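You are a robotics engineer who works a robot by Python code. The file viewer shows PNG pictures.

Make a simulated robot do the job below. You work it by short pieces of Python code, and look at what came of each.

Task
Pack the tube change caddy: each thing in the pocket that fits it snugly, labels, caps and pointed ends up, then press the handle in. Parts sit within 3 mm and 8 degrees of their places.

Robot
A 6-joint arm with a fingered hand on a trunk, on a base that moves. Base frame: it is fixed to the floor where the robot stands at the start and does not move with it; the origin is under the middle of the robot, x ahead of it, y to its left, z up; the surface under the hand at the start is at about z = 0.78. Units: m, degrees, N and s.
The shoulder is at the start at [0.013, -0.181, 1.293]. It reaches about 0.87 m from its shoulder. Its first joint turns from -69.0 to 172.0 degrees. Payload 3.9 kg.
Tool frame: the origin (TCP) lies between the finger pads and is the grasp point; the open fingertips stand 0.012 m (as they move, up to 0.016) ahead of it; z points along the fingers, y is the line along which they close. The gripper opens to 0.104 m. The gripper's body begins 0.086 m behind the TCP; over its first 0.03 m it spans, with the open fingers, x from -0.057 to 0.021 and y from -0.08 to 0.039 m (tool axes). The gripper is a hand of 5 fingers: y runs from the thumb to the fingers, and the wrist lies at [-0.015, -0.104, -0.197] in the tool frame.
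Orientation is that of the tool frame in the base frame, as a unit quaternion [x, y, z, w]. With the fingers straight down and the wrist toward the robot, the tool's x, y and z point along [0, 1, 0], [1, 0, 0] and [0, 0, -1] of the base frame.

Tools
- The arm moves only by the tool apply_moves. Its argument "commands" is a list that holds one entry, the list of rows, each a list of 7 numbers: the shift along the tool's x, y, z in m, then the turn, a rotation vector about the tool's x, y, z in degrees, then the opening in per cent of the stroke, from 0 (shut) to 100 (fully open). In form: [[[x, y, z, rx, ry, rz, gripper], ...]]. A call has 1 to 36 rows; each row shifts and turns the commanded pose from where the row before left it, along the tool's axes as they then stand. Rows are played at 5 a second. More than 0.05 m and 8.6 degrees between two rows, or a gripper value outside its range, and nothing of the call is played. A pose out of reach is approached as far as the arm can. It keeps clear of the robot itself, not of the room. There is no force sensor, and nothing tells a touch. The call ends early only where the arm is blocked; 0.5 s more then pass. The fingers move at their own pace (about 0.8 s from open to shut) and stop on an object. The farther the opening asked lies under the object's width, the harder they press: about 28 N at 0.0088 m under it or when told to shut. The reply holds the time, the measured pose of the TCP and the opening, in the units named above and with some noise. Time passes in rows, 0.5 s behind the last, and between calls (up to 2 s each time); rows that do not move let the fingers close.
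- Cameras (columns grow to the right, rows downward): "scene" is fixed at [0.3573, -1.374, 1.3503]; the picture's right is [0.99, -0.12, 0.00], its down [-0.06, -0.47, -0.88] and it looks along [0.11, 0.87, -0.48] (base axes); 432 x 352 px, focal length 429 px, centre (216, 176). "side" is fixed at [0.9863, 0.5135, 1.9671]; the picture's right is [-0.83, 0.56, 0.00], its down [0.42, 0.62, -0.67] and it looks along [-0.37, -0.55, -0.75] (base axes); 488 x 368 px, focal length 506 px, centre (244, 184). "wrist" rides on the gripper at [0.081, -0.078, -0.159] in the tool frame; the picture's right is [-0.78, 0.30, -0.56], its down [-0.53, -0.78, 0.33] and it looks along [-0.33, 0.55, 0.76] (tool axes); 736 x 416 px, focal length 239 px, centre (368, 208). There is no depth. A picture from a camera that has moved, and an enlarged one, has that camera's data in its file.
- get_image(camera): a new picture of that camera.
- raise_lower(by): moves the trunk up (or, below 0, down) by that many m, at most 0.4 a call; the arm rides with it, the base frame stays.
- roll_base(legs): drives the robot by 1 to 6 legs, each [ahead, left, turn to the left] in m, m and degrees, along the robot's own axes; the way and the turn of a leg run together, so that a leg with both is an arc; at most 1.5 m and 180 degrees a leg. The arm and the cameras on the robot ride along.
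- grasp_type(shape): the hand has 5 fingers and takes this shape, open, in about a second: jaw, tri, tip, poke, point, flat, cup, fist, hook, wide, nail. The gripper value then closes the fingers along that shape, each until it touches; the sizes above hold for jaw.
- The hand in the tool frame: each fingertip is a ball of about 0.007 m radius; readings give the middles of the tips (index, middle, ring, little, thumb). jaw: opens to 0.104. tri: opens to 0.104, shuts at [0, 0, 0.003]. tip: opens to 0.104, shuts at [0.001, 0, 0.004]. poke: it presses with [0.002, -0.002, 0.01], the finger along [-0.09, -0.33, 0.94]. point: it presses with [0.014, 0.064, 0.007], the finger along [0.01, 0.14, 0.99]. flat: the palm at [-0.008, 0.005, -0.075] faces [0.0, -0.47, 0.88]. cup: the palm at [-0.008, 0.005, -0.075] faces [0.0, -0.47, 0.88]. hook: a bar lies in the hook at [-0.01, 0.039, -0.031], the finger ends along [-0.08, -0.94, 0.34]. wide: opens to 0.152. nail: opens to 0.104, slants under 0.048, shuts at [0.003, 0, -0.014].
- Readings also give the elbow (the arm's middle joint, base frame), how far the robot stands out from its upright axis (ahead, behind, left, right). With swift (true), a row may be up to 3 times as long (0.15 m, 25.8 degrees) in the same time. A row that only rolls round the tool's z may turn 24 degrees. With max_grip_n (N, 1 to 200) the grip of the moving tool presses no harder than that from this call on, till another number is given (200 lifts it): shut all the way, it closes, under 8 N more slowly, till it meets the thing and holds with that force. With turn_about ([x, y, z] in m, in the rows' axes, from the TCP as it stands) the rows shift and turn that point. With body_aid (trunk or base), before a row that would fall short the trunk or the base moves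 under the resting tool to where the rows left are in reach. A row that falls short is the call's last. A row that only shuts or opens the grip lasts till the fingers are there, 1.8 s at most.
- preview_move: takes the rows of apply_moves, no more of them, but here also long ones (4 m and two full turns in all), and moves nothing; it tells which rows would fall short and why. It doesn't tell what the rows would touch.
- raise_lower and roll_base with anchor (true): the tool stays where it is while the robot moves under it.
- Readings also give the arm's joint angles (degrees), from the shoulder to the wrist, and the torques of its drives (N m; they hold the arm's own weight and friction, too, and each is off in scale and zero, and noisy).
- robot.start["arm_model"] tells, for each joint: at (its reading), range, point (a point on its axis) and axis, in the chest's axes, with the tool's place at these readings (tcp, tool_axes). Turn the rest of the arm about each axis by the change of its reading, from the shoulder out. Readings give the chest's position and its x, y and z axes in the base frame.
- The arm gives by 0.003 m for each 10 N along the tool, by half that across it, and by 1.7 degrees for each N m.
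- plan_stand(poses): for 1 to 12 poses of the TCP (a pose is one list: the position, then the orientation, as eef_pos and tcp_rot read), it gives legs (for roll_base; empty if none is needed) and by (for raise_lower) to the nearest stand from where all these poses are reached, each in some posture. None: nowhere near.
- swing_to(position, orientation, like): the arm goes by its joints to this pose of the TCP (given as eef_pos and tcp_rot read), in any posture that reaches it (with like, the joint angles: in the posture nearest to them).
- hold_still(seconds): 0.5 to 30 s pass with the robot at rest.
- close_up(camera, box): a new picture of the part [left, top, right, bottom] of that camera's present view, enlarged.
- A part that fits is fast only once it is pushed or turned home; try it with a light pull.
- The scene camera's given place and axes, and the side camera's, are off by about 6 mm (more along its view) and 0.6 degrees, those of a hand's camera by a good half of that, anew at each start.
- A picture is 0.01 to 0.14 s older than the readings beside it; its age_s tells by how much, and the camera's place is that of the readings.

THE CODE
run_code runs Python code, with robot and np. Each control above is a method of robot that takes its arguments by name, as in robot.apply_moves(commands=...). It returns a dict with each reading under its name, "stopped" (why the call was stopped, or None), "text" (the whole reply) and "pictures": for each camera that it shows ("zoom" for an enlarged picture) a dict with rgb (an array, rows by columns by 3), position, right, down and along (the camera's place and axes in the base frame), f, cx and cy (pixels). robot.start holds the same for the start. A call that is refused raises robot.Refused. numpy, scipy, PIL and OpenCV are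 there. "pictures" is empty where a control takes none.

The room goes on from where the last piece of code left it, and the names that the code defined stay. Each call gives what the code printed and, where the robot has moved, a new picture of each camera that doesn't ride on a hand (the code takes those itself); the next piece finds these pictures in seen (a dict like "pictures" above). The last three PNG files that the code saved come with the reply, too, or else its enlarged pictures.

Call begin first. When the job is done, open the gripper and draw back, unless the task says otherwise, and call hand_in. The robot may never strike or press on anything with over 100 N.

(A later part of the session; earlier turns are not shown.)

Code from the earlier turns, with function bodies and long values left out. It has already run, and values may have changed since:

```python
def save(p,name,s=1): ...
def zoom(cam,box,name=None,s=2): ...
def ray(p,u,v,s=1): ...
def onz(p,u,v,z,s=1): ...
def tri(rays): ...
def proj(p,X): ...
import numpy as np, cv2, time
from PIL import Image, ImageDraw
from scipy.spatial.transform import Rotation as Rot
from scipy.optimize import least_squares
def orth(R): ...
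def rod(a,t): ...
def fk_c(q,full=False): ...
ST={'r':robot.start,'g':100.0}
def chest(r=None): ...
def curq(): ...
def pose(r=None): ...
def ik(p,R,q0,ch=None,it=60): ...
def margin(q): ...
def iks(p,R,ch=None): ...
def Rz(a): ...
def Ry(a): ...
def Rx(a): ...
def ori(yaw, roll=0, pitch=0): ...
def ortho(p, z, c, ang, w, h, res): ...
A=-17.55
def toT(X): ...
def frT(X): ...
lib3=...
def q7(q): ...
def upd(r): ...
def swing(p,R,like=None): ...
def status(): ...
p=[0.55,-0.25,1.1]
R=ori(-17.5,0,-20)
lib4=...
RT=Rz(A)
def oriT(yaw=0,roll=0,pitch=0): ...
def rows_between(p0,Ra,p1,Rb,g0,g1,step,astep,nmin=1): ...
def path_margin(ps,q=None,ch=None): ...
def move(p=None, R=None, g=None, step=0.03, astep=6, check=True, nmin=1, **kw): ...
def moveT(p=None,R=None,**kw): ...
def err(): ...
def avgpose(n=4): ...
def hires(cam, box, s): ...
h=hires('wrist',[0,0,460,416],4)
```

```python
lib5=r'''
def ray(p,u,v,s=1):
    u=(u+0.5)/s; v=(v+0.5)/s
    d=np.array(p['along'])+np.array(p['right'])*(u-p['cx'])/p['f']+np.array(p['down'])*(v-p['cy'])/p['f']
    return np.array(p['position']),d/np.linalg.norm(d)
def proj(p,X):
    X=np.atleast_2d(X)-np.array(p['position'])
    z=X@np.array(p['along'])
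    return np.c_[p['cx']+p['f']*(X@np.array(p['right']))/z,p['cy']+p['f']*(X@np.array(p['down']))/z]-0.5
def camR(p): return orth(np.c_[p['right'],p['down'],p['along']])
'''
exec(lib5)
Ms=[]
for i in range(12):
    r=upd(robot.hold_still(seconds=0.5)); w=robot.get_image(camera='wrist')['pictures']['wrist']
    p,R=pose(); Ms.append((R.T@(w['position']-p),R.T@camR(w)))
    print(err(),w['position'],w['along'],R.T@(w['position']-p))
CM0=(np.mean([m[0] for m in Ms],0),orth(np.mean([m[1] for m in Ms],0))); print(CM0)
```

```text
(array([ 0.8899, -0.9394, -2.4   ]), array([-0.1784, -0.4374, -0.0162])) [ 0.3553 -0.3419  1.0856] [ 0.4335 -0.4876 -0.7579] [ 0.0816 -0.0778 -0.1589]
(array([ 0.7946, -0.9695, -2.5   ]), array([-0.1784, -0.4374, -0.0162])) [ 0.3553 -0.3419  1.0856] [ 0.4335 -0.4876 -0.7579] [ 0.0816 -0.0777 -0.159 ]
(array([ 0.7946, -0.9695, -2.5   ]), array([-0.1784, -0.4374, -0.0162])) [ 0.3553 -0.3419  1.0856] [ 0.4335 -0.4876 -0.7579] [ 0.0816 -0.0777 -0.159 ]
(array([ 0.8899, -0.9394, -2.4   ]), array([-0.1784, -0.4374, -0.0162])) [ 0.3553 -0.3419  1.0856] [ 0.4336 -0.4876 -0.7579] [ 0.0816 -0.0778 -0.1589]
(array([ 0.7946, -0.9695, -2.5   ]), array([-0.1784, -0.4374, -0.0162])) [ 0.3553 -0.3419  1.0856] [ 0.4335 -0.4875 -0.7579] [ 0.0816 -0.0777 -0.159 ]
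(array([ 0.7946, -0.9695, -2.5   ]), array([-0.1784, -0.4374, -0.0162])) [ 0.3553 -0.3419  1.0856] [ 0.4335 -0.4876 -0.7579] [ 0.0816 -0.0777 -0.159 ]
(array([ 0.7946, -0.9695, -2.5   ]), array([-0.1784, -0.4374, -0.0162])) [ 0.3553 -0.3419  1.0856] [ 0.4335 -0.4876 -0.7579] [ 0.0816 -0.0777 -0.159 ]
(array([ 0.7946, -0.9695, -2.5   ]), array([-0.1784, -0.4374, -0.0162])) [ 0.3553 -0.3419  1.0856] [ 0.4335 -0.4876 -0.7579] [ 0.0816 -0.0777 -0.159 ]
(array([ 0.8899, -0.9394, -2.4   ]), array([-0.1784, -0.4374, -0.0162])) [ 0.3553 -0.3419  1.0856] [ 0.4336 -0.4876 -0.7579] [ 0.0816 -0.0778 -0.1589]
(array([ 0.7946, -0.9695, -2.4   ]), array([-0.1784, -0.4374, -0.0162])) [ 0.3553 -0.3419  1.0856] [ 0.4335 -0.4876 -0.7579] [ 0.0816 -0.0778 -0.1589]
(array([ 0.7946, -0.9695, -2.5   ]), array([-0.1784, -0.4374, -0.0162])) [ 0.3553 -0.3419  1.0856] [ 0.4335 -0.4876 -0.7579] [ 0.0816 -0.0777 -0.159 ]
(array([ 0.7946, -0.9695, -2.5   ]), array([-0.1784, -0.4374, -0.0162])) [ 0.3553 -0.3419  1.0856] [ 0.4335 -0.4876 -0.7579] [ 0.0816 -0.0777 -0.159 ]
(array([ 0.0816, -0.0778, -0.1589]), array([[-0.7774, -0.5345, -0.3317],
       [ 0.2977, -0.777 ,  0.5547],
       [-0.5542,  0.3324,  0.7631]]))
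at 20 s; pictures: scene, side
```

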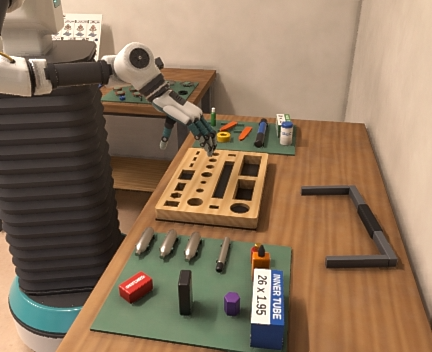

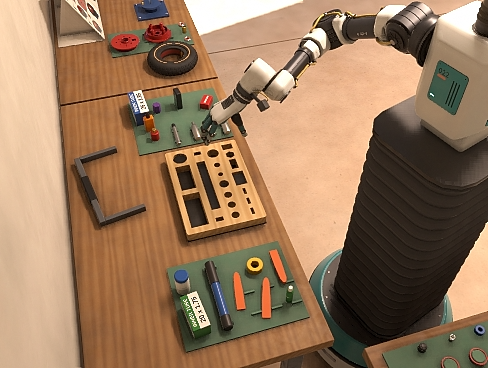

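```python
lib6=r'''
CMS=[]
def ppose():
    w=robot.get_image(camera='wrist')['pictures']['wrist']; p,R=pose(); ST['w']=w
    CMS.append((R.T@(w['position']-p),R.T@camR(w)))
    return p,camR(w)@CM0[1].T
def perr(p,R):
    pm,Rm=ppose(); return toT(pm-p)*1000,np.degrees(RT.T@Rot.from_matrix(Rm@R.T).as_rotvec())
def wait(s=0.5): return upd(robot.hold_still(seconds=s))
def goto(p=None,R=None,g=None,tol=0.0003,atol=0.2,n=3,verbose=False,**kw):
    p=ST['cmd'][0] if p is None else np.array(p,float); R=ST['cmd'][1] if R is None else R
    r=move(p,R,g,**kw)
    if r.get('stopped'): return r
    for i in range(n):
        wait(0.5); e,a=perr(p,R)
        if verbose: print('  err',e,a)
        if np.linalg.norm(e)<tol*1000 and np.linalg.norm(a)<atol: break
        if np.linalg.norm(e)>12: print('LARGE ERROR',e,a); break
        ST['cmd']=ppose(); r=move(p,R,check=False)
    return r
def gotoT(p=None,R=None,**kw): return goto(None if p is None else frT(p),R,**kw)
def viewpose(targetT,R,d,uv=(220,215)):
    dc=np.array([(uv[0]-368)/239.2,(uv[1]-208)/239.2,1]);dc/=np.linalg.norm(dc)
    return frT(targetT)-d*(R@CM0[1]@dc)-R@CM0[0]
def plan_ok(p,R):
    rows,ps=rows_between(*ST['cmd'],np.array(p),R,0,0,0.03,6); m,q,j=path_margin(ps); return round(m),np.round(q),round(j)
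'''
exec(lib6)
cands=[]
for yaw,roll,pit in [(0,0,0),(0,-25,0),(0,20,0),(0,0,-25),(0,0,20),(-40,0,0),(-75,0,0),(40,0,0),(75,0,0),(40,-20,-20),(-40,-20,-20),(-40,20,-20),(75,0,-25)]:
    R=oriT(yaw,roll,pit); p=viewpose([0.577,-0.25,0.81],R,0.31)
    print(yaw,roll,pit,toT(p),plan_ok(p,R)); cands.append((p,R))
```

```text
0 0 0 [ 0.5631 -0.3668  0.9451] (30, array([-17.,  73., 105.,  43., -48.,  45.]), 7)
0 -25 0 [ 0.5631 -0.2988  0.9818] (24, array([ 12.,  28., 110.,  -4., -91.,  10.]), 11)
0 20 0 [ 0.5631 -0.406   0.897 ] (-999, array([-30.,  79., 111.,  35., -38.,  63.]), 22)
0 0 -25 [ 0.5073 -0.3668  0.9266] (-999, array([-18.,  62., 118.,  29., -60.,  50.]), 0)
0 0 20 [ 0.6102 -0.3668  0.9417] (25, array([ 31.,  41.,  73.,  35., -90.,   6.]), 15)
-40 0 0 [ 0.4913 -0.3306  0.9451] (23, array([-11.,  50., 121.,  13., -92.,  77.]), 6)
-75 0 0 [ 0.4606 -0.2668  0.9451] (-3, array([   9.,   14.,  112.,  -27., -118.,   77.]), 7)
40 0 0 [ 0.6415 -0.3484  0.9451] (31, array([ 28.,  48.,  72.,  65., -74., -37.]), 13)
75 0 0 [ 0.6863 -0.2936  0.9451] (-999, array([ 61.,  35.,  29.,  53., -88., -81.]), 23)
40 -20 -20 [ 0.5753 -0.3402  0.9648] (-999, array([-23.,  68., 117.,  28., -50.,  52.]), 9)
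-40 -20 -20 [ 0.4879 -0.264   0.9648] (23, array([  4.,   5., 111., -50., -88.,  36.]), 11)
-40 20 -20 [ 0.4342 -0.328   0.8849] (-999, array([-35.,  74., 119.,  11., -49.,  85.]), 19)
75 0 -25 [ 0.6718 -0.3475  0.9266] (-999, array([ 39.,  48.,  43.,  92., -80., -77.]), 17)
at 20 s; pictures: none, as the robot has not moved
```

```python
V={}
def snap(name,box=[0,0,460,416],s=4):
    wait(1.0); ppose(); h=hires('wrist',box,s); h['tcp']=ppose(); h['q']=curq(); h['r']={k:v for k,v in ST['r'].items() if k!='pictures'}; V[name]=h; return h
def sheet(ims,name,ncol=3,w=600):
    ims=[Image.fromarray(np.asarray(i['rgb'] if isinstance(i,dict) else i).astype(np.uint8)) for i in ims]
    ims=[i.resize((w,int(i.height*w/i.width)),Image.LANCZOS) for i in ims]; h=max(i.height for i in ims)
    S=Image.new('RGB',(w*min(ncol,len(ims)),h*((len(ims)+ncol-1)//ncol)))
    for k,i in enumerate(ims): S.paste(i,((k%ncol)*w,(k//ncol)*h))
    S.save(name)
snap('c0')
t0=time.time()
for k,(yaw,roll,pit,d) in enumerate([(0,0,0,.31),(0,-25,0,.30),(0,0,20,.31),(40,0,0,.31),(55,-15,5,.29),(-40,0,0,.31),(-40,-20,-20,.29),(-65,-5,-8,.30)]):
    R=oriT(yaw,roll,pit); p=viewpose([0.577,-0.25,0.81],R,d)
    ok=plan_ok(p,R)
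    if ok[0]<3: print('skip',k,ok); continue
    move(p,R); snap('c%d'%(k+1)); print(k,perr(p,R),ST['r']['trunk travel left (down, up)'],ST['r']['chest position'])
print(time.time()-t0)
sheet([V[k] for k in V],'a.png')
```

```text
0 (array([ 1.2563, -1.0112,  0.4782]), array([-0.1093, -0.269 ,  0.0732])) [-0.396, 0.061] [-0.0266, -0.0048, 1.2931]
1 (array([-1.6326, -0.3009,  1.142 ]), array([ 0.1092, -0.1834, -0.0637])) [-0.396, 0.061] [-0.0261, -0.0037, 1.2929]
2 (array([ 0.5542,  0.0124, -1.3166]), array([-0.2888,  0.0162, -0.011 ])) [-0.396, 0.061] [-0.0263, -0.0043, 1.2931]
3 (array([1.1224, 0.5853, 0.4782]), array([-0.0492, -0.0983, -0.0048])) [-0.396, 0.061] [-0.0265, -0.0045, 1.2931]
4 (array([ 0.6927,  0.5768, -0.3851]), array([0.0603, 0.0546, 0.0114])) [-0.396, 0.061] [-0.0257, -0.0049, 1.2935]
5 (array([ 1.9518,  2.0138, -0.6218]), array([-0.2144, -0.2452,  0.1368])) [-0.396, 0.061] [-0.0266, -0.0054, 1.2927]
6 (array([ 1.3866,  1.2205, -0.8864]), array([-0.2565,  0.115 ,  0.0383])) [-0.396, 0.061] [-0.0257, -0.0032, 1.2934]
7 (array([ 1.3216,  0.6822, -1.6104]), array([-0.0462,  0.1507,  0.1674])) [-0.396, 0.061] [-0.0256, -0.0032, 1.2934]
115.3508231639862
at 46 s; pictures: scene, side, a.png
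```

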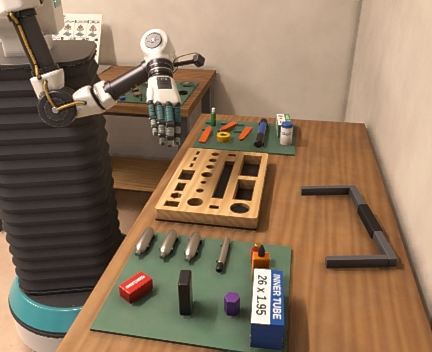

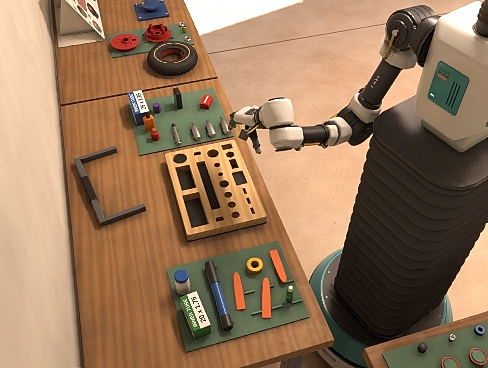

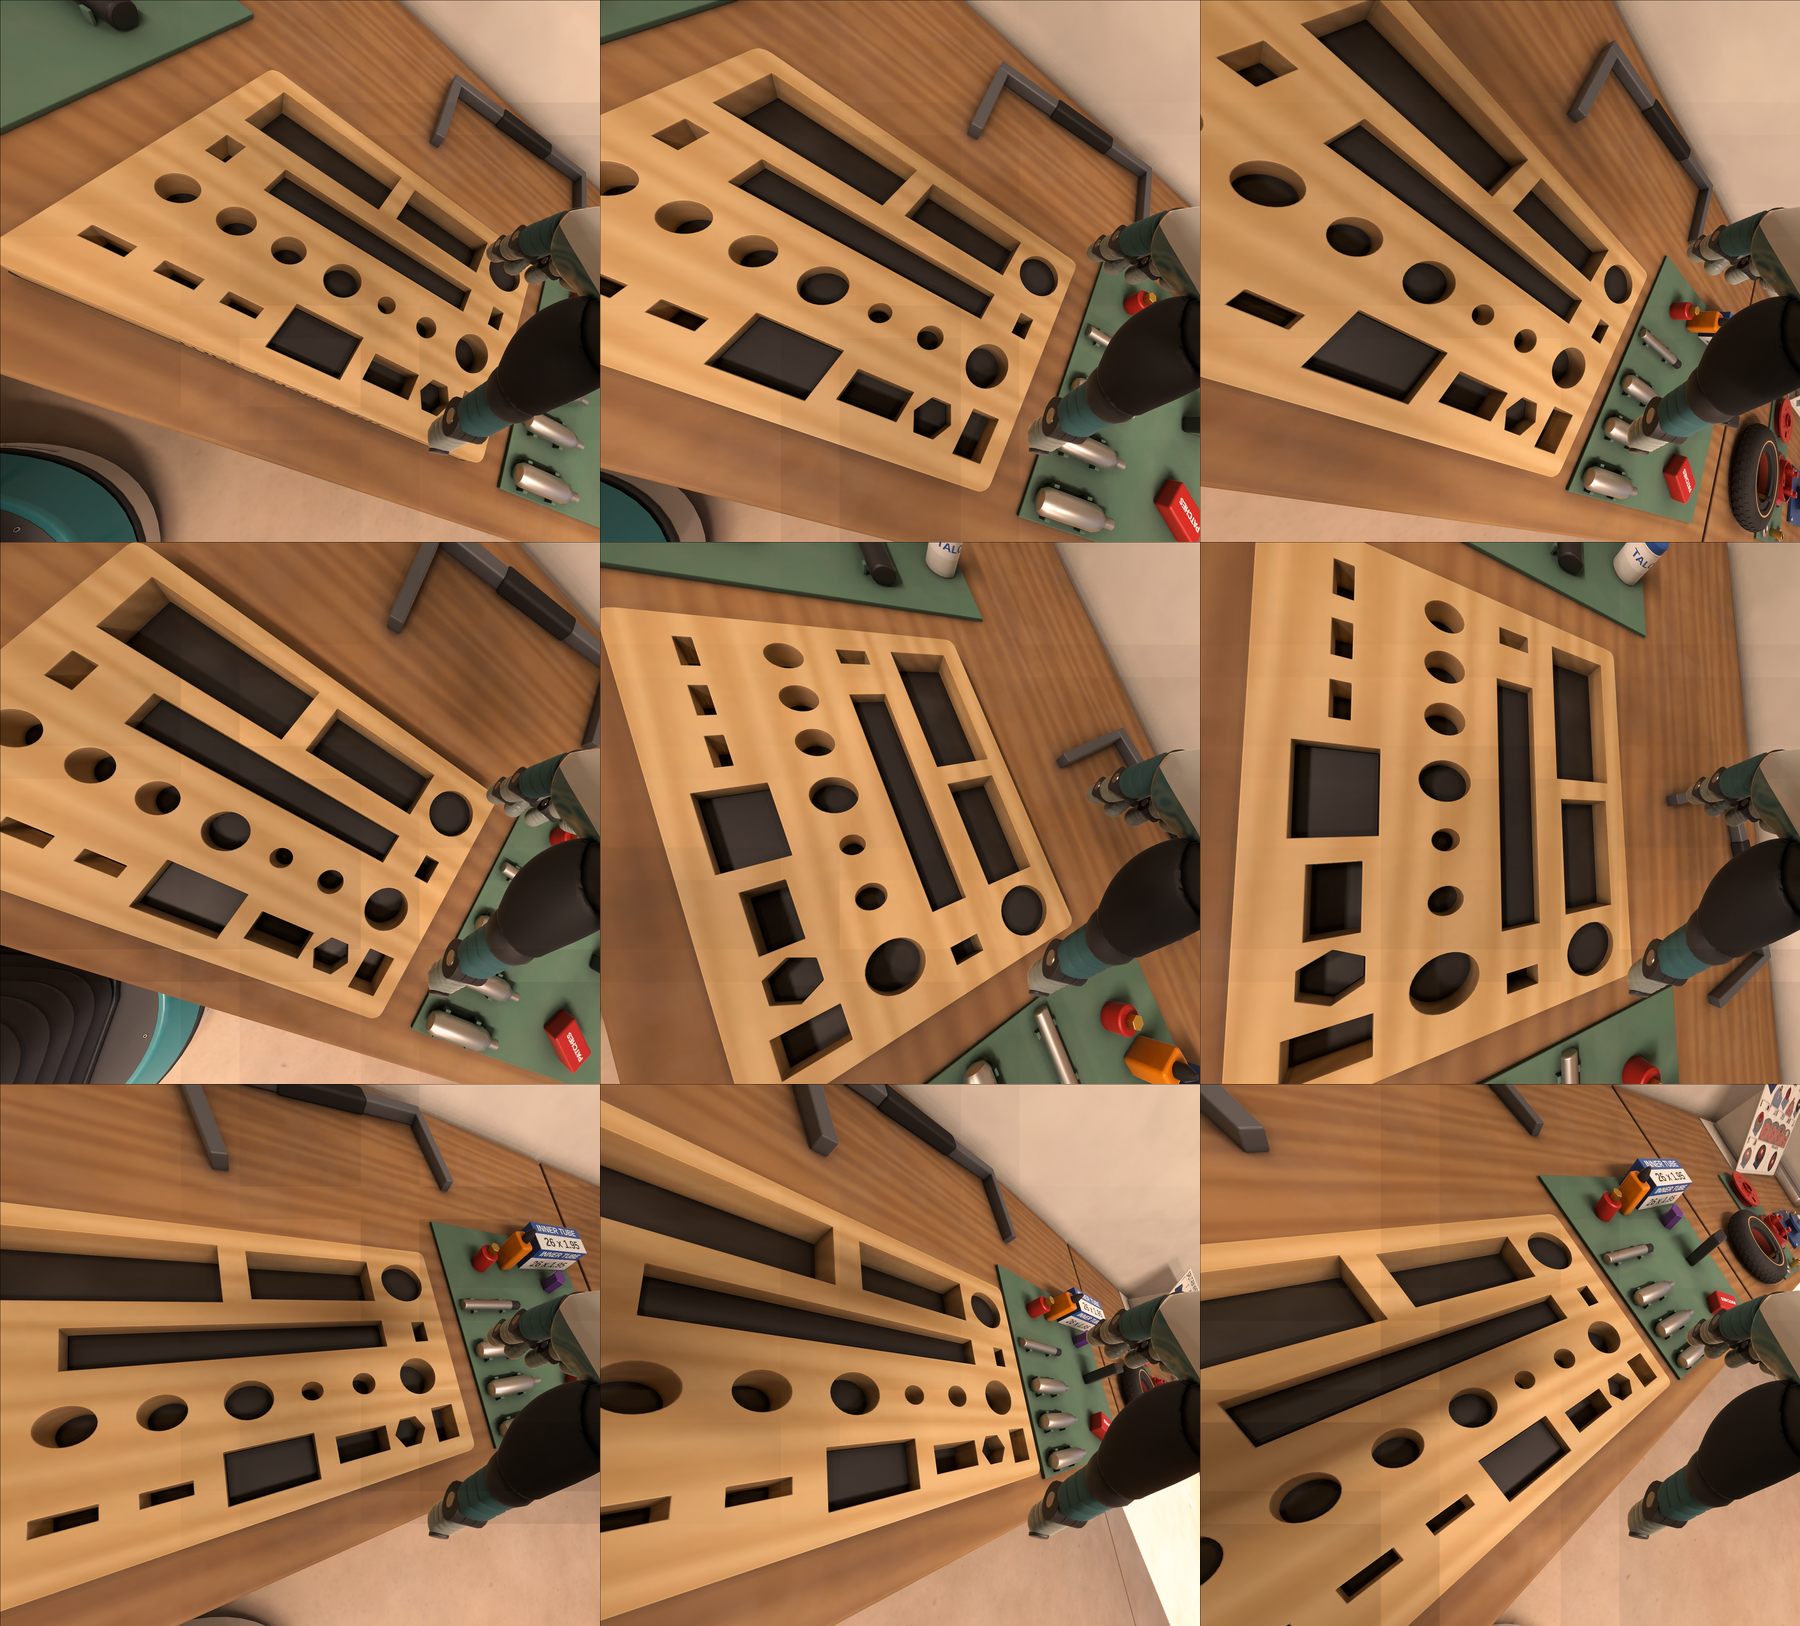

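```python
def orthoT(p,z,c,w,h,res,grid=0.01,lab=2):
    im=ortho(p,z,frT([c[0],c[1],0]),A,w,h,res); H,W=im.shape[:2]; im=np.ascontiguousarray(im)
    if grid:
        for k in range(int(np.ceil((c[0]-h/2)/grid)),int((c[0]+h/2)/grid)+1):
            v=int(round(H/2-(k*grid-c[0])/res)); cv2.line(im,(0,v),(8,v),(255,255,255),1)
            if k%lab==0: cv2.putText(im,'%.0f'%(k*grid*1000),(10,v+4),0,0.4,(255,255,255),1)
        for k in range(int(np.ceil((c[1]-w/2)/grid)),int(np.floor((c[1]+w/2)/grid))+1):
            u=int(round(W/2-(k*grid-c[1])/res)); cv2.line(im,(u,0),(u,8),(255,255,255),1)
            if k%lab==0: cv2.putText(im,'%.0f'%(k*grid*1000),(u-15,22),0,0.4,(255,255,255),1)
    return im
Image.fromarray(orthoT(V['c4'],0.8105,[0.58,-0.24],0.4,0.28,0.00025)).save('a.png')
```

```text
at 46 s; pictures: a.png
```

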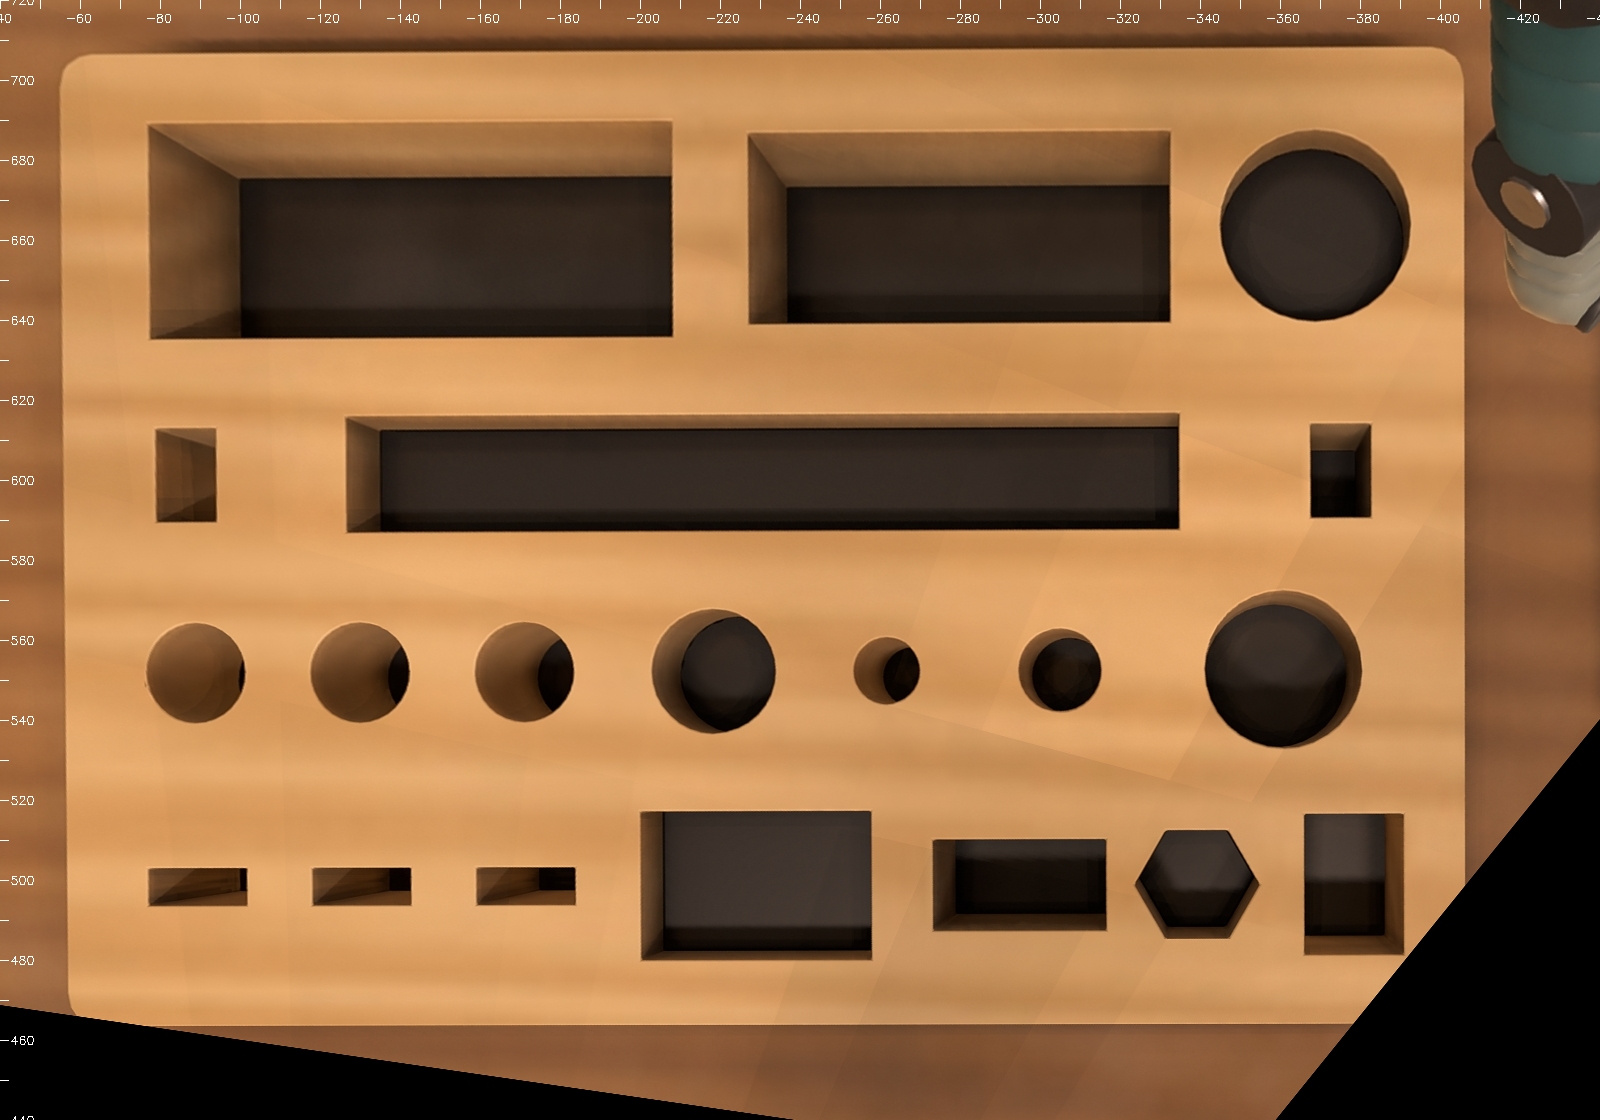

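```python
def pxT(u,v): return np.array([0.58+(560-v)*0.00025,-0.24+(800-u)*0.00025])
PK={}
def rect(n,u0,u1,v0,v1): PK[n]=dict(t='r',p=np.r_[pxT((u0+u1)/2,(v0+v1)/2),(v1-v0)*.00025,(u1-u0)*.00025])
def circ(n,u,v,d,t='c'): PK[n]=dict(t=t,p=np.r_[pxT(u,v),d*.00025])
rect('tubeL',149,672,123,338);rect('tubeS',748,1170,132,322);circ('tape',1315,225,190)
rect('sockL',156,216,429,521);rect('pump',346,1179,415,530);rect('sockR',1310,1371,424,517)
circ('co1',196,673,99);circ('co2',360,672,99);circ('co3',524,672,99);circ('infl',714,671,124);circ('gauge',887,670,67);circ('glue',1060,670,83);circ('talc',1283,669,157)
rect('lev1',149,248,868,906);rect('lev2',313,411,868,905);rect('lev3',477,575,868,905);rect('patch',641,872,811,960);rect('multi',933,1106,839,931);circ('hex',1197,884,108,'h');rect('oil',1304,1404,814,955)
def outline(t,p,n=10):
    if t=='c':
        a=np.linspace(0,2*np.pi,4*n,endpoint=False);N=np.c_[np.cos(a),np.sin(a)];return N*p[2]/2,N
    s=np.linspace(-0.4,0.4,n)
    P=[];N=[]
    if t=='r':
        for nx,ny in [(1,0),(-1,0),(0,1),(0,-1)]:
            P.append(np.c_[nx*p[2]/2+abs(ny)*s*p[2],ny*p[3]/2+abs(nx)*s*p[3]]);N.append(np.tile([nx,ny],(n,1)))
    else:
        for k in range(6):
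            a=k*np.pi/3;nn=np.array([np.cos(a),np.sin(a)]);tt=np.array([-nn[1],nn[0]])
            P.append(nn*p[2]/2+np.outer(s*p[2]*0.5,tt));N.append(np.tile(nn,(n,1)))
    return np.vstack(P),np.vstack(N).astype(float)
def model_pts(PK,cad):
    # cad: z, yaw
    X=[];N=[];ids=[]
    Rr=Rz(cad[1])
    for n,k in PK.items():
        P,NN=outline(k['t'],k['p']); P3=np.c_[P,np.zeros(len(P))]@Rr.T+np.r_[k['p'][:2],cad[0]]
        X.append(P3@RT.T);N.append(np.c_[NN,np.zeros(len(P))]@Rr.T@RT.T);ids+=[n]*len(P)
    return np.vstack(X),np.vstack(N),np.array(ids)
def adj(p,d):
    R=camR(p); o=dict(p); o['position']=np.array(p['position'])+R@np.array(d[:3]); R2=R@Rot.from_rotvec(np.radians(d[3:6])).as_matrix()
    o['right'],o['down'],o['along']=R2.T; return o
from scipy.ndimage import map_coordinates, gaussian_filter1d
def lum(p):
    if 'L' not in p: p['L']=cv2.GaussianBlur(np.asarray(p['rgb']).astype(np.float32).mean(2),(0,0),0.7)
    return p['L']
def find_edges(p,X,N,rng,outer=125):
    L=lum(p); ts=np.arange(-rng,rng+1e-9,0.00005)
    uv=proj(p,(X[:,None,:]+ts[None,:,None]*N[:,None,:]).reshape(-1,3)).reshape(len(X),len(ts),2)
    ok=(uv[...,0].min(1)>3)&(uv[...,1].min(1)>3)&(uv[...,0].max(1)<L.shape[1]-4)&(uv[...,1].max(1)<L.shape[0]-4)
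    I=map_coordinates(L,[uv[...,1],uv[...,0]],order=1,mode='nearest')
    G=gaussian_filter1d(I,2.5,axis=1,order=1,mode='nearest')
    out=np.zeros((len(X),2)); 
    for i in range(len(X)):
        if not ok[i]: continue
        g=G[i]; th=max(0.8,0.12*g.max())
        pk=np.where((g[1:-1]>g[:-2])&(g[1:-1]>=g[2:])&(g[1:-1]>th))[0]+1
        if len(pk)==0 or I[i,-1]<outer: ok[i]=False; continue
        j=pk[-1]; dj=0.5*(g[j-1]-g[j+1])/(g[j-1]-2*g[j]+g[j+1]); out[i]=uv[i,j]+dj*(uv[i,j+1]-uv[i,j-1])/2
    return out,ok
def edge_res(p,X,N,uv):
    d=np.array(p['along'])+np.outer((uv[:,0]+.5-p['cx'])/p['f'],p['right'])+np.outer((uv[:,1]+.5-p['cy'])/p['f'],p['down'])
    o=np.array(p['position']); H=o+d*((X[:,2]-o[2])/d[:,2])[:,None]
    return ((H-X)*N).sum(1)
cad=np.array([0.8105,0.15]); names=[k for k in V if k[0]=='c']
for k in names: lum(V[k])
D={k:np.zeros(6) for k in names}
for k in names:
    X,N,ids=model_pts(PK,cad)
    for rng in [0.005,0.003,0.0015,0.001]:
        uv,ok=find_edges(adj(V[k],D[k]),X,N,rng)
        f=lambda d: np.r_[edge_res(adj(V[k],d),X[ok],N[ok],uv[ok])*1000,d[:3]*20,d[3:]*0.2]
        s=least_squares(f,D[k],loss='soft_l1',f_scale=0.2,x_scale=[.001]*3+[.2]*3);D[k]=s.x
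    print(k,ok.sum(),np.median(np.abs(s.fun)),D[k])
```

```text
c0 748 0.10512113064274406 [-0.002   0.0008  0.0002  0.3177 -0.1639  0.2104]
c1 726 0.08707847753732896 [ 0.0002  0.0014 -0.0003  0.3026 -0.0534  0.2019]
c2 677 0.10504874875665333 [-0.0016 -0.0001 -0.0008  0.256  -0.1849  0.2686]
c3 757 0.09325610909072461 [ 0.0002 -0.001  -0.0006  0.3263  0.0733  0.2116]
c4 820 0.07329666356288972 [-0.0001  0.0002 -0.      0.0197  0.0159 -0.0107]
c5 815 0.09293010501002849 [ 0.0002 -0.0014  0.0013  0.0951  0.0139  0.0277]
c6 615 0.09375234820039247 [-0.0017  0.003   0.0004  0.3599 -0.3462  0.3057]
c7 564 0.11122097125784672 [-0.0002  0.0017 -0.0021  0.1573 -0.8521  0.3285]
c8 574 0.11887572490704834 [-0.0014  0.0026 -0.0002  0.2979 -0.3757  0.317 ]
at 46 s; pictures: none, as the robot has not moved
```

```python
import copy
keys=list(PK)
def pack(PK): return np.concatenate([PK[k]['p'] for k in keys])
def unpack(x):
    o={};i=0
    for k in keys:
        n=len(PK[k]['p']);o[k]=dict(t=PK[k]['t'],p=np.array(x[i:i+n]));i+=n
    return o
obs={}
X,N,ids=model_pts(PK,cad)
for k in names: obs[k]=find_edges(adj(V[k],D[k]),X,N,0.001)
npk=len(pack(PK))
def resid(x,sp=0.0003,sa=0.04,split=False):
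    pk=unpack(x[:npk]/1000);cad_=np.array([x[npk]/1000,x[npk+1]]);m=x[npk+2:npk+8]*[.001,.001,.001,1,1,1]
    X,N,_=model_pts(pk,cad_);out=[];pri=[]
    for i,k in enumerate(names):
        d=x[npk+8+6*i:npk+14+6*i]*[.001,.001,.001,1,1,1]
        uv,ok=obs[k]; e=edge_res(adj(V[k],m+d),X[ok],N[ok],uv[ok])*1000/0.1
        out.append(np.sign(e)*np.sqrt(2*(np.sqrt(1+e*e)-1))*0.3); pri.append(np.r_[d[:3]/sp,d[3:]/sa])
    return np.concatenate(out+pri+[m[:3]/0.004,m[3:]/0.4])
x0=np.r_[pack(PK)*1000,cad[0]*1000,cad[1],np.zeros(6),np.zeros(6*len(names))]
t0=time.time();s=least_squares(resid,x0,max_nfev=25);x=s.x;print(time.time()-t0,s.cost)
print('cad',x[npk:npk+2],'mount',x[npk+2:npk+8]);print(x[npk+8:].reshape(-1,6))
cov=np.linalg.inv(s.jac.T@s.jac);print('sd',np.sqrt(np.diag(cov))[npk-4:npk+8])
PK=unpack(x[:npk]/1000);cad=np.array([x[npk]/1000,x[npk+1]]);MNT=x[npk+2:npk+8]*[.001,.001,.001,1,1,1]
for k in PK: print(k,PK[k]['p']*1000)
```

```text
14.860629320144653 136.97678503864196
cad [816.3433   0.1172] mount [ 0.3271  0.681   2.8294  0.0859 -0.415   0.2598]
[[ 0.1725 -0.7316 -0.0402  0.0174  0.036  -0.0153]
 [ 0.7204  0.1618 -0.4204 -0.0151  0.0399 -0.0038]
 [-0.2451  0.2162 -0.0292  0.0014  0.0369 -0.0234]
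 [ 0.3543 -0.126  -0.4326  0.0505  0.0028  0.0265]
 [-0.4644  0.2636 -0.3644 -0.0477  0.0007  0.0042]
 [ 0.4766 -0.4212  0.3024  0.0855  0.0479  0.0174]
 [-0.8961  0.508   0.468  -0.0439 -0.0341 -0.0233]
 [ 0.1561  0.3999 -0.1326 -0.0471 -0.2009 -0.0038]
 [-0.2725 -0.2669  0.6648 -0.0001  0.0666  0.0241]]
sd [0.4009 0.5785 0.1521 0.1149 0.4997 0.0704 0.6587 0.2571 1.043  0.0486 0.0292 0.0494]
tubeL [ 658.4506 -146.8907   52.3126  127.6697]
tubeS [ 658.7182 -280.4646   46.2608  102.5685]
tape [ 658.8802 -366.8388   46.1158]
sockL [599.0691 -91.727   22.8894  14.8636]
pump [ 599.3933 -232.3602   28.2623  203.0594]
sockR [ 599.6511 -373.0076   22.7729   14.7307]
co1 [550.857  -93.8368  24.2477]
co2 [ 550.9275 -134.0201   24.2355]
co3 [ 551.0116 -174.2295   24.2106]
infl [ 551.123  -220.4279   30.1828]
gauge [ 551.1979 -262.62     16.1859]
glue [ 551.29   -304.8183   20.1745]
talc [ 551.3974 -359.059    38.1867]
lev1 [498.5832 -93.9904   9.2357  24.2406]
lev2 [ 498.6791 -134.1794    9.2219   24.2731]
lev3 [ 498.7765 -174.3588    9.2081   24.2588]
patch [ 498.8885 -230.5973   36.3192   56.4158]
multi [ 499.0505 -294.8742   22.2371   42.2954]
hex [ 499.1684 -338.0675   26.4574]
oil [ 499.1993 -376.2267   34.327    24.2338]
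at 46 s; pictures: none, as the robot has not moved
```

```python
X,N,ids=model_pts(PK,cad)
for i,k in enumerate(names):
    D[k]=MNT+x[npk+8+6*i:npk+14+6*i]*[.001,.001,.001,1,1,1]
    obs[k]=find_edges(adj(V[k],D[k]),X,N,0.0008)
# free poses + intrinsics, pockets fixed
def res2(y):
    out=[]
    for i,k in enumerate(names):
        p=adj(V[k],y[4+6*i:10+6*i]*[.001,.001,.001,1,1,1]); uv,ok=obs[k]; uv=uv[ok]
        c=np.array([p['cx'],p['cy']])-.5; n=(uv-c-y[1:3])/p['f']*(1+y[0]/100); n=n*(1+y[3]/100*(n**2).sum(1))[:,None]
        out.append(edge_res(p,X[ok],N[ok],n*p['f']+c)*1000)
    return np.concatenate(out)
y0=np.r_[0,0,0,0,np.concatenate([D[k]*[1000,1000,1000,1,1,1] for k in names])]
s2=least_squares(res2,y0,loss='soft_l1',f_scale=0.05);print(s2.x[:4],np.median(np.abs(s2.fun)),np.median(np.abs(res2(y0))))
s3=least_squares(lambda y:res2(np.r_[0,0,0,0,y]),y0[4:],loss='soft_l1',f_scale=0.05);print(np.median(np.abs(s3.fun)));print(s3.x.reshape(-1,6))
for k in names: print(k,V[k]['q'])
```

```text
[-0.039  -0.0931  0.0098 -0.0214] 0.03070424036930517 0.03529243120843254
0.03062894481639629
[[ 0.4389 -0.2732  2.7489  0.0677 -0.3667  0.2244]
 [ 1.0601  0.8276  2.3938  0.0676 -0.3752  0.2554]
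 [-0.0909  0.9255  2.7389  0.0913 -0.3448  0.2401]
 [ 0.5856  0.8565  2.3052  0.1863 -0.3881  0.3113]
 [-0.3346  0.9711  2.3156  0.0484 -0.3697  0.2601]
 [ 0.7952  0.3512  3.1438  0.1859 -0.3665  0.2861]
 [-0.7335  1.1492  3.2656  0.0369 -0.4212  0.2282]
 [ 1.5599  0.9439  2.7211  0.0087 -0.7931  0.2865]
 [-0.2198  0.4178  3.4562  0.0891 -0.3008  0.2769]]
c0 [-17.6  62.  117.5  29.1 -59.6  50.3]
c1 [-19.3  75.8 106.1  42.9 -46.1  48. ]
c2 [ 11.1  28.5 109.3  -3.6 -89.7  10.7]
c3 [ 30.1  41.5  74.8  34.9 -90.7   6.7]
c4 [ 27.3  48.6  72.9  64.9 -74.5 -35.8]
c5 [ 25.   41.2  86.1  50.4 -78.  -43.7]
c6 [-10.   48.3 121.3  11.5 -92.7  76.3]
c7 [  3.1   6.6 109.  -48.  -86.7  39.1]
c8 [   8.2    9.4  109.1  -38.3 -108.8   64. ]
at 46 s; pictures: none, as the robot has not moved
```

```python
names_all=names; names=[k for k in names_all if k!='c7']
def resid3(x):
    pk=unpack(x[:npk]/1000); return np.r_[resid(x,0.0006,0.06),(np.linalg.norm(pk['sockL']['p'][:2]-pk['sockR']['p'][:2])-0.280)/0.00002]
x0=np.r_[pack(PK)*1000,cad[0]*1000,cad[1],MNT*[1000,1000,1000,1,1,1],np.zeros(6*len(names))]
s=least_squares(resid3,x0,max_nfev=25);x=s.x
print('cad',x[npk:npk+2],'mount',x[npk+2:npk+8]);print(x[npk+8:].reshape(-1,6))
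cov=np.linalg.inv(s.jac.T@s.jac);print('sd',np.sqrt(np.diag(cov))[npk-4:npk+8])
PK=unpack(x[:npk]/1000);cad=np.array([x[npk]/1000,x[npk+1]]);MNT=x[npk+2:npk+8]*[.001,.001,.001,1,1,1]
for k in PK: print(k,PK[k]['p']*1000)
for i,k in enumerate(names): D[k]=MNT+x[npk+8+6*i:npk+14+6*i]*[.001,.001,.001,1,1,1]
print('CM',np.mean([m[0] for m in CMS],0),np.degrees(Rot.from_matrix(CM0[1].T@orth(np.mean([m[1] for m in CMS],0))).as_rotvec()))
R=oriT(0); p=viewpose([0.56,0.13,0.79],R,0.36); print(toT(p),plan_ok(p,R))
```

```text
cad [816.3454   0.1809] mount [-0.5705  0.7097  3.8928  0.1432 -0.3608  0.2209]
[[ 0.4872 -0.7487  0.1517 -0.0064 -0.0001 -0.0255]
 [ 0.7302  0.2195 -0.4169 -0.0161  0.0008 -0.0011]
 [-0.281   0.3185 -0.0992  0.0034  0.019  -0.0057]
 [ 0.258  -0.0262 -0.5465  0.058  -0.0082  0.029 ]
 [-0.5634  0.1873 -0.4219 -0.0577 -0.0018 -0.0118]
 [ 0.5639 -0.4914  0.2718  0.0705  0.0252  0.01  ]
 [-0.9718  0.6711  0.4719 -0.0423 -0.0647 -0.0185]
 [-0.2359 -0.1139  0.6766 -0.0062  0.0216  0.0285]]
sd [0.4693 0.4122 0.0612 0.0611 1.0879 0.1099 0.7082 0.4707 0.8741 0.0711 0.0408 0.0827]
tubeL [ 658.0184 -147.1329   52.1069  127.1015]
tubeS [ 658.4279 -280.1232   46.086   102.1217]
tape [ 658.6875 -366.1201   45.9356]
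sockL [598.8273 -92.31    22.7867  14.7916]
pump [ 599.3019 -232.3002   28.1407  202.1357]
sockR [ 599.6988 -372.3087   22.678    14.6849]
co1 [550.8384 -94.4791  24.1291]
co2 [ 550.9461 -134.4688   24.1217]
co3 [ 551.0734 -174.4812   24.0922]
infl [ 551.2413 -220.4676   30.0422]
gauge [ 551.3568 -262.466    16.1065]
glue [ 551.4863 -304.4658   20.0814]
talc [ 551.6427 -358.458    38.0199]
lev1 [498.8168 -94.7112   9.192   24.1175]
lev2 [ 498.9469 -134.6921    9.1837   24.1447]
lev3 [ 499.0793 -174.6786    9.1635   24.1438]
patch [ 499.2435 -230.6476   36.1478   56.1454]
multi [ 499.4672 -294.6196   22.1341   42.1031]
hex [ 499.628  -337.6086   26.3387]
oil [ 499.6925 -375.593    34.1762   24.1277]
CM [ 0.0816 -0.0782 -0.1582] [ 0.022   0.1625 -0.0187]
[0.5313 0.0075 0.9725] (1, array([ 21., -22., 104., -32., -87.,   9.]), 6)
at 46 s; pictures: none, as the robot has not moved
```

```python
for m in CMS: print(m[0]*1000,np.degrees(Rot.from_matrix(CM0[1].T@m[1]).as_rotvec()))
for k in names_all:
    r=V[k]['r']; cp,cR=chest(r); p,R=fk_c(V[k]['q']); print(k,(cp+cR@p-np.array(r['eef_pos']))*1000, r['robot x, y, heading'])
```

```text
[  81.5744  -77.8456 -158.8535] [ 0.0021  0.001  -0.0006]
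[  81.5744  -77.8456 -158.8535] [ 0.0021  0.001  -0.0006]
[  82.3563  -78.5802 -157.4847] [ 0.0945  0.1324 -0.1066]
[  82.3563  -78.5802 -157.4847] [ 0.0945  0.1324 -0.1066]
[  82.3563  -78.5802 -157.4847] [ 0.0945  0.1324 -0.1066]
[  80.8856  -76.986  -158.4088] [-0.0755 -0.0314  0.0464]
[  80.8856  -76.986  -158.4088] [-0.0755 -0.0314  0.0464]
[  80.8856  -76.986  -158.4088] [-0.0755 -0.0314  0.0464]
[  82.6224  -77.8418 -157.0147] [-0.1778  0.1169 -0.0205]
[  82.6224  -77.8418 -157.0147] [-0.1778  0.1169 -0.0205]
[  82.6224  -77.8418 -157.0147] [-0.1778  0.1169 -0.0205]
[  80.5074  -77.5908 -157.741 ] [ 0.127   0.2059 -0.0184]
[  80.5074  -77.5908 -157.741 ] [ 0.127   0.2059 -0.0184]
[  80.5074  -77.5908 -157.741 ] [ 0.127   0.2059 -0.0184]
[  81.3254  -79.148  -158.0826] [-0.039  0.26  -0.025]
[  81.3254  -79.148  -158.0826] [-0.039  0.26  -0.025]
[  81.3254  -79.148  -158.0826] [-0.039  0.26  -0.025]
[  81.0164  -78.4803 -159.1785] [ 0.1118  0.3304 -0.0064]
[  81.0164  -78.4803 -159.1785] [ 0.1118  0.3304 -0.0064]
[  81.0164  -78.4803 -159.1785] [ 0.1118  0.3304 -0.0064]
[  82.9122  -77.6497 -158.3509] [-0.0475  0.3474  0.0386]
[  82.9122  -77.6497 -158.3509] [-0.0475  0.3474  0.0386]
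[  82.9122  -77.6497 -158.3509] [-0.0475  0.3474  0.0386]
[  81.0759  -79.2303 -158.8055] [ 0.1961  0.0465 -0.0696]
[  81.0759  -79.2303 -158.8055] [ 0.1961  0.0465 -0.0696]
[  81.0759  -79.2303 -158.8055] [ 0.1961  0.0465 -0.0696]
c0 [0.3326 2.3891 3.6613] [0.0002, -0.0004, 0.2]
c1 [-1.2325  2.7857  2.8817] [0.0002, -0.0004, 0.2]
c2 [-0.8153  2.2845  1.9874] [0.0002, -0.0004, 0.2]
c3 [-1.7212  3.9064  2.3243] [0.0002, -0.0004, 0.2]
c4 [-2.1557  1.6987  2.5611] [0.0002, -0.0004, 0.2]
c5 [-0.8696  1.6707  3.927 ] [0.0002, -0.0004, 0.2]
c6 [-1.0847  1.2182  2.2365] [0.0002, -0.0004, 0.2]
c7 [-0.0571  2.8186  3.0972] [0.0002, -0.0004, 0.2]
c8 [-0.554   1.4374  2.5254] [0.0002, -0.0004, 0.2]
at 46 s; pictures: none, as the robot has not moved
```

```python
CM0=(np.mean([m[0] for m in CMS],0),orth(np.mean([m[1] for m in CMS],0)))
for yaw,roll,pit in [(0,0,0),(20,0,0),(40,0,0),(70,0,0),(0,15,0),(20,20,-10),(40,15,-20),(20,-20,0),(40,0,20),(70,10,-15),(90,10,-15)]:
    R=oriT(yaw,roll,pit); p=viewpose([0.61,0.13,0.79],R,0.36,(240,200))
    print(yaw,roll,pit,toT(p),plan_ok(p,R))
```

```text
0 0 0 [0.5539 0.0168 0.9643] (3, array([ 24., -20.,  98., -30., -85.,  12.]), 5)
20 0 0 [0.596  0.0044 0.9643] (9, array([ 29.,  -8.,  95.,  -7., -86.,  -3.]), 5)
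40 0 0 [0.6398 0.0072 0.9643] (9, array([ 38.,  -0.,  83.,  13., -85., -19.]), 5)
70 0 0 [0.6972 0.0386 0.9643] (9, array([ 62.,   3.,  39.,  31., -79., -55.]), 15)
0 15 0 [ 0.5539 -0.0245  0.9291] (9, array([ 16.,  -5., 107.,  -3., -82.,  21.]), 5)
20 20 -10 [ 0.585  -0.0513  0.9035] (10, array([ 13.,  12., 102.,  28., -65.,   9.]), 7)
40 15 -20 [ 0.6183 -0.0546  0.9004] (10, array([ 18.,  19.,  91.,  51., -58., -18.]), 8)
20 -20 0 [0.5733 0.0669 0.9925] (-5, array([ 30., -28.,  86., -43., -78.,  -9.]), 6)
40 0 20 [0.688  0.0477 0.973 ] (-999, array([ 62.,  -5.,  40.,   0., -84., -13.]), 12)
70 10 -15 [ 0.7059 -0.0106  0.9219] (-999, array([ 55.,  14.,  39.,  56., -74., -58.]), 17)
90 10 -15 [0.7482 0.0307 0.9219] (-999, array([ 52.,  14.,  47.,  51., -75., -50.]), 14)
at 46 s; pictures: none, as the robot has not moved
```

```python
for k,(yaw,roll,pit) in enumerate([(0,0,0),(70,0,0),(40,0,0),(20,18,-8)]):
    R=oriT(yaw,roll,pit); p=viewpose([0.61,0.13,0.79],R,0.37,(240,200))
    ok=plan_ok(p,R)
    if ok[0]<1: print('skip',k,ok); continue
    move(p,R); snap('L%d'%k); print(k,perr(p,R))
    if k==1:
        V['sceneAll']=hires('scene',[80,95,410,352],5); V['sideC']=hires('side',[60,75,280,250],6)
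sheet([V[k] for k in V if k[0]=='L'],'a.png',2,900)
```

```text
WARN off by [-0.0442 -0.1534 -0.019 ]
0 (array([ -44.4256, -153.2203,  -19.0734]), array([ -4.7627,  -2.3121, -34.6199]))
WARN off by [-0.0558 -0.2395 -0.0101]
1 (array([ -55.9719, -239.4751,  -10.2734]), array([ -4.7369,  -2.2693, -34.8642]))
Traceback (most recent call last):
  File "code20", line 6, in <module>
    move(p,R); snap('L%d'%k); print(k,perr(p,R))
    ~~~~^^^^^
RuntimeError: path bad: margin 22.9 jump 35.6 q [ 37.9216  -0.0776  84.6748  13.1982 -87.1891 -18.9527]
at 52 s; pictures: scene, side, 311_zoom.png, 312_zoom.png, 313_zoom.png
```

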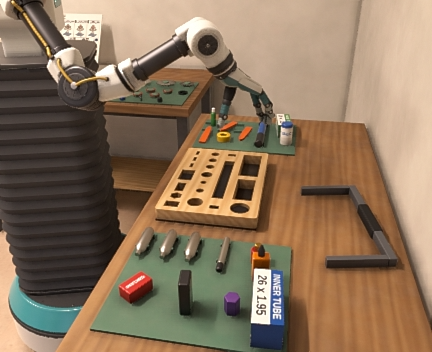

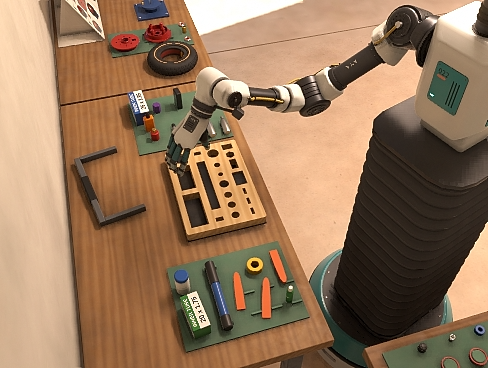

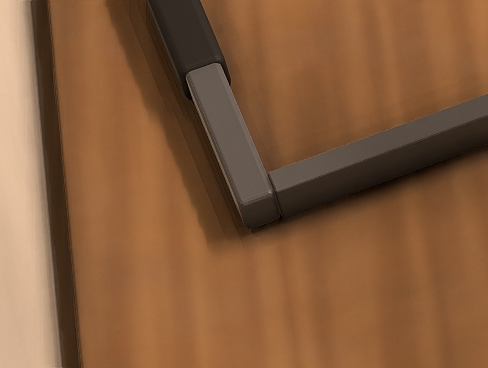

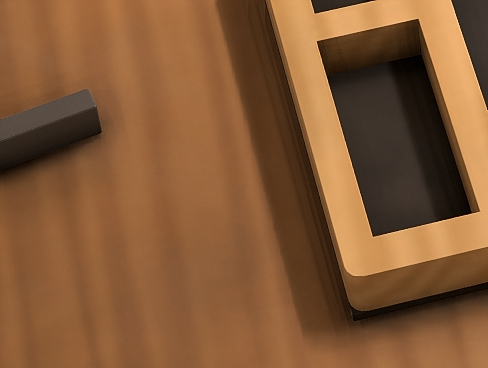

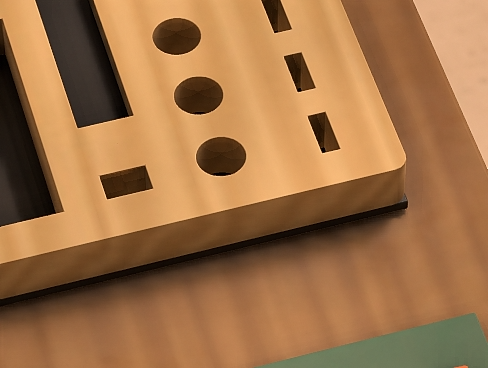

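```python
lib7=r'''
class Short(Exception): pass
def preview(rows):
    pv=robot.preview_move(commands=[rows]); ST['pv']=pv
    return 'every row is in reach' in pv['text'], pv['text']
def move(p=None,R=None,g=None,step=0.03,astep=6,check=True,nmin=1,lim=0.007,**kw):
    p0,Ra=ST['cmd']; p=p0 if p is None else np.array(p,float); R=Ra if R is None else R
    g1=ST['g'] if g is None else float(g)
    rows,ps=rows_between(p0,Ra,p,R,g1,g1,step,astep,nmin)
    if check:
        m,q,j=path_margin(ps)
        if m<-1 or j>30: raise Short('path bad: margin %.1f jump %.1f q %s'%(m,j,q))
    for i in range(0,len(rows),36):
        if check:
            ok,t=preview(rows[i:i+36])
            if not ok: raise Short('preview: '+t)
        ST['g']=g1
        r=upd(robot.apply_moves(commands=[rows[i:i+36]],**kw))
        if r.get('stopped'):
            ST['cmd']=pose(); raise Short('stopped: '+r['text'])
        ST['cmd']=ps[min(i+36,len(rows))-1]
    ST['cmd']=(p.copy(),R.copy())
    pm,Rm=pose(); da=np.degrees(Rot.from_matrix(Rm@R.T).magnitude())
    if np.linalg.norm(pm-p)>lim or da>4:
        ST['cmd']=pose(); raise Short('off by %s %.1f deg\n%s'%(toT(pm-p),da,r['text']))
    return r
'''
exec(lib7)
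ST['cmd']=ppose(); status()
for yaw in [0,20,40,70]:
    R=oriT(yaw); p=viewpose([0.61,0.13,0.79],R,0.37,(240,200))
    rows,ps=rows_between(*ST['cmd'],p,R,100,100,0.03,6); print(yaw,len(rows),plan_ok(p,R),preview(rows)[1][:600])
```

```text
t 52.4 T-pos [ 0.6408 -0.2047  0.9633] w 0.1037 q [ 27.9  28.9  91.7  34.9 -84.3 -17. ] base [0.0002, -0.0004, 0.2] trunk [-0.396, 0.061]
0 8 (2, array([ 24., -21., 100., -31., -87.,  11.]), 9) would fall short: row 7, 8 (row 7: the arm would meet the robot's body; short by 0.015 m and 2.0 degrees; no clear posture reaches the last pose from here; it does with the base 0.0 m ahead and 0.1 to the left; it does with the tool turned by [13.0, 7.0, 0.0] degrees about the base axes; with body_aid the robot looks for a place from which the rows are in reach)
fingertips at the last pose, as now bent (base frame): [[0.584, -0.162, 0.971], [0.579, -0.179, 0.97], [0.574, -0.195, 0.974], [0.568, -0.209, 0.993], [0.47, -0.133, 0.972]]
20 8 (14, array([ 30.,  -9.,  97.,  -7., -88.,  -3.]), 6) every row is in reach
fingertips at the last pose, as now bent (base frame): [[0.621, -0.167, 0.972], [0.623, -0.184, 0.971], [0.623, -0.201, 0.975], [0.622, -0.216, 0.994], [0.504, -0.179, 0.973]]
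40 7 (23, array([ 38.,  -0.,  85.,  13., -87., -19.]), 4) every row is in reach
fingertips at the last pose, as now bent (base frame): [[0.657, -0.16, 0.971], [0.665, -0.175, 0.97], [0.671, -0.191, 0.974], [0.675, -0.205, 0.993], [0.552, -0.21, 0.972]]
70 9 (26, array([ 62.,   3.,  43.,  31., -81., -54.]), 11) every row is in reach
fingertips at the last pose, as now bent (base frame): [[0.703, -0.127, 0.972], [0.717, -0.136, 0.971], [0.73, -0.147, 0.975], [0.741, -0.157, 0.994], [0.636, -0.223, 0.973]]
at 52 s; pictures: scene, side
```

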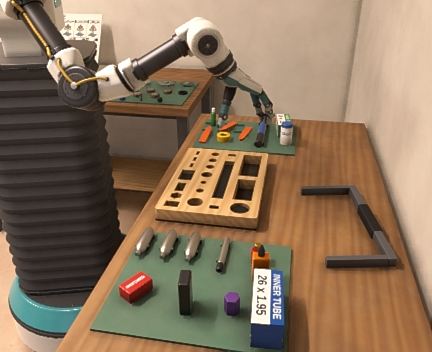

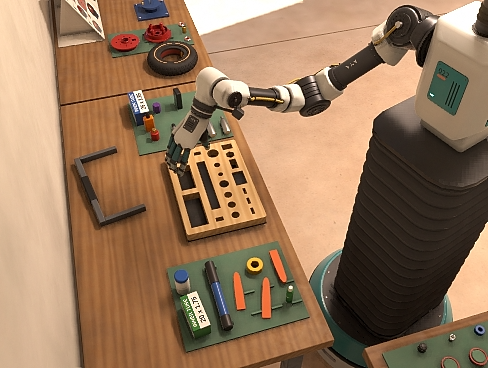

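```python
for k in ['L0','L1','sideC']: V.pop(k,None)
for k,(yaw,roll,pit) in enumerate([(70,0,0),(40,0,0),(20,16,-8)]):
    R=oriT(yaw,roll,pit); p=viewpose([0.61,0.13,0.79],R,0.37,(240,200))
    move(p,R); snap('L%d'%k); print(k,toT(p),perr(p,R))
    if k==0:
        V['sceneC']=hires('scene',[150,140,280,232],6); V['sideC']=hires('side',[160,135,275,245],6)
sheet([V[k] for k in V if k[0]=='L'],'a.png',2,900)
sheet([V['sceneC'],V['sideC']],'b.png',2,780)
```

```text
0 [0.6967 0.0348 0.9736] (array([-2.6084,  0.695 ,  0.7266]), array([0.1381, 0.1772, 0.1101]))
1 [0.6375 0.0042 0.9736] (array([-3.6517,  0.3813, -0.3734]), array([ 0.3076, -0.2945, -0.1047]))
2 [ 0.5842 -0.047   0.9253] (array([-2.7988,  0.5139,  0.1024]), array([-0.1715, -0.0448,  0.0544]))
at 62 s; pictures: scene, side, a.png, b.png
```

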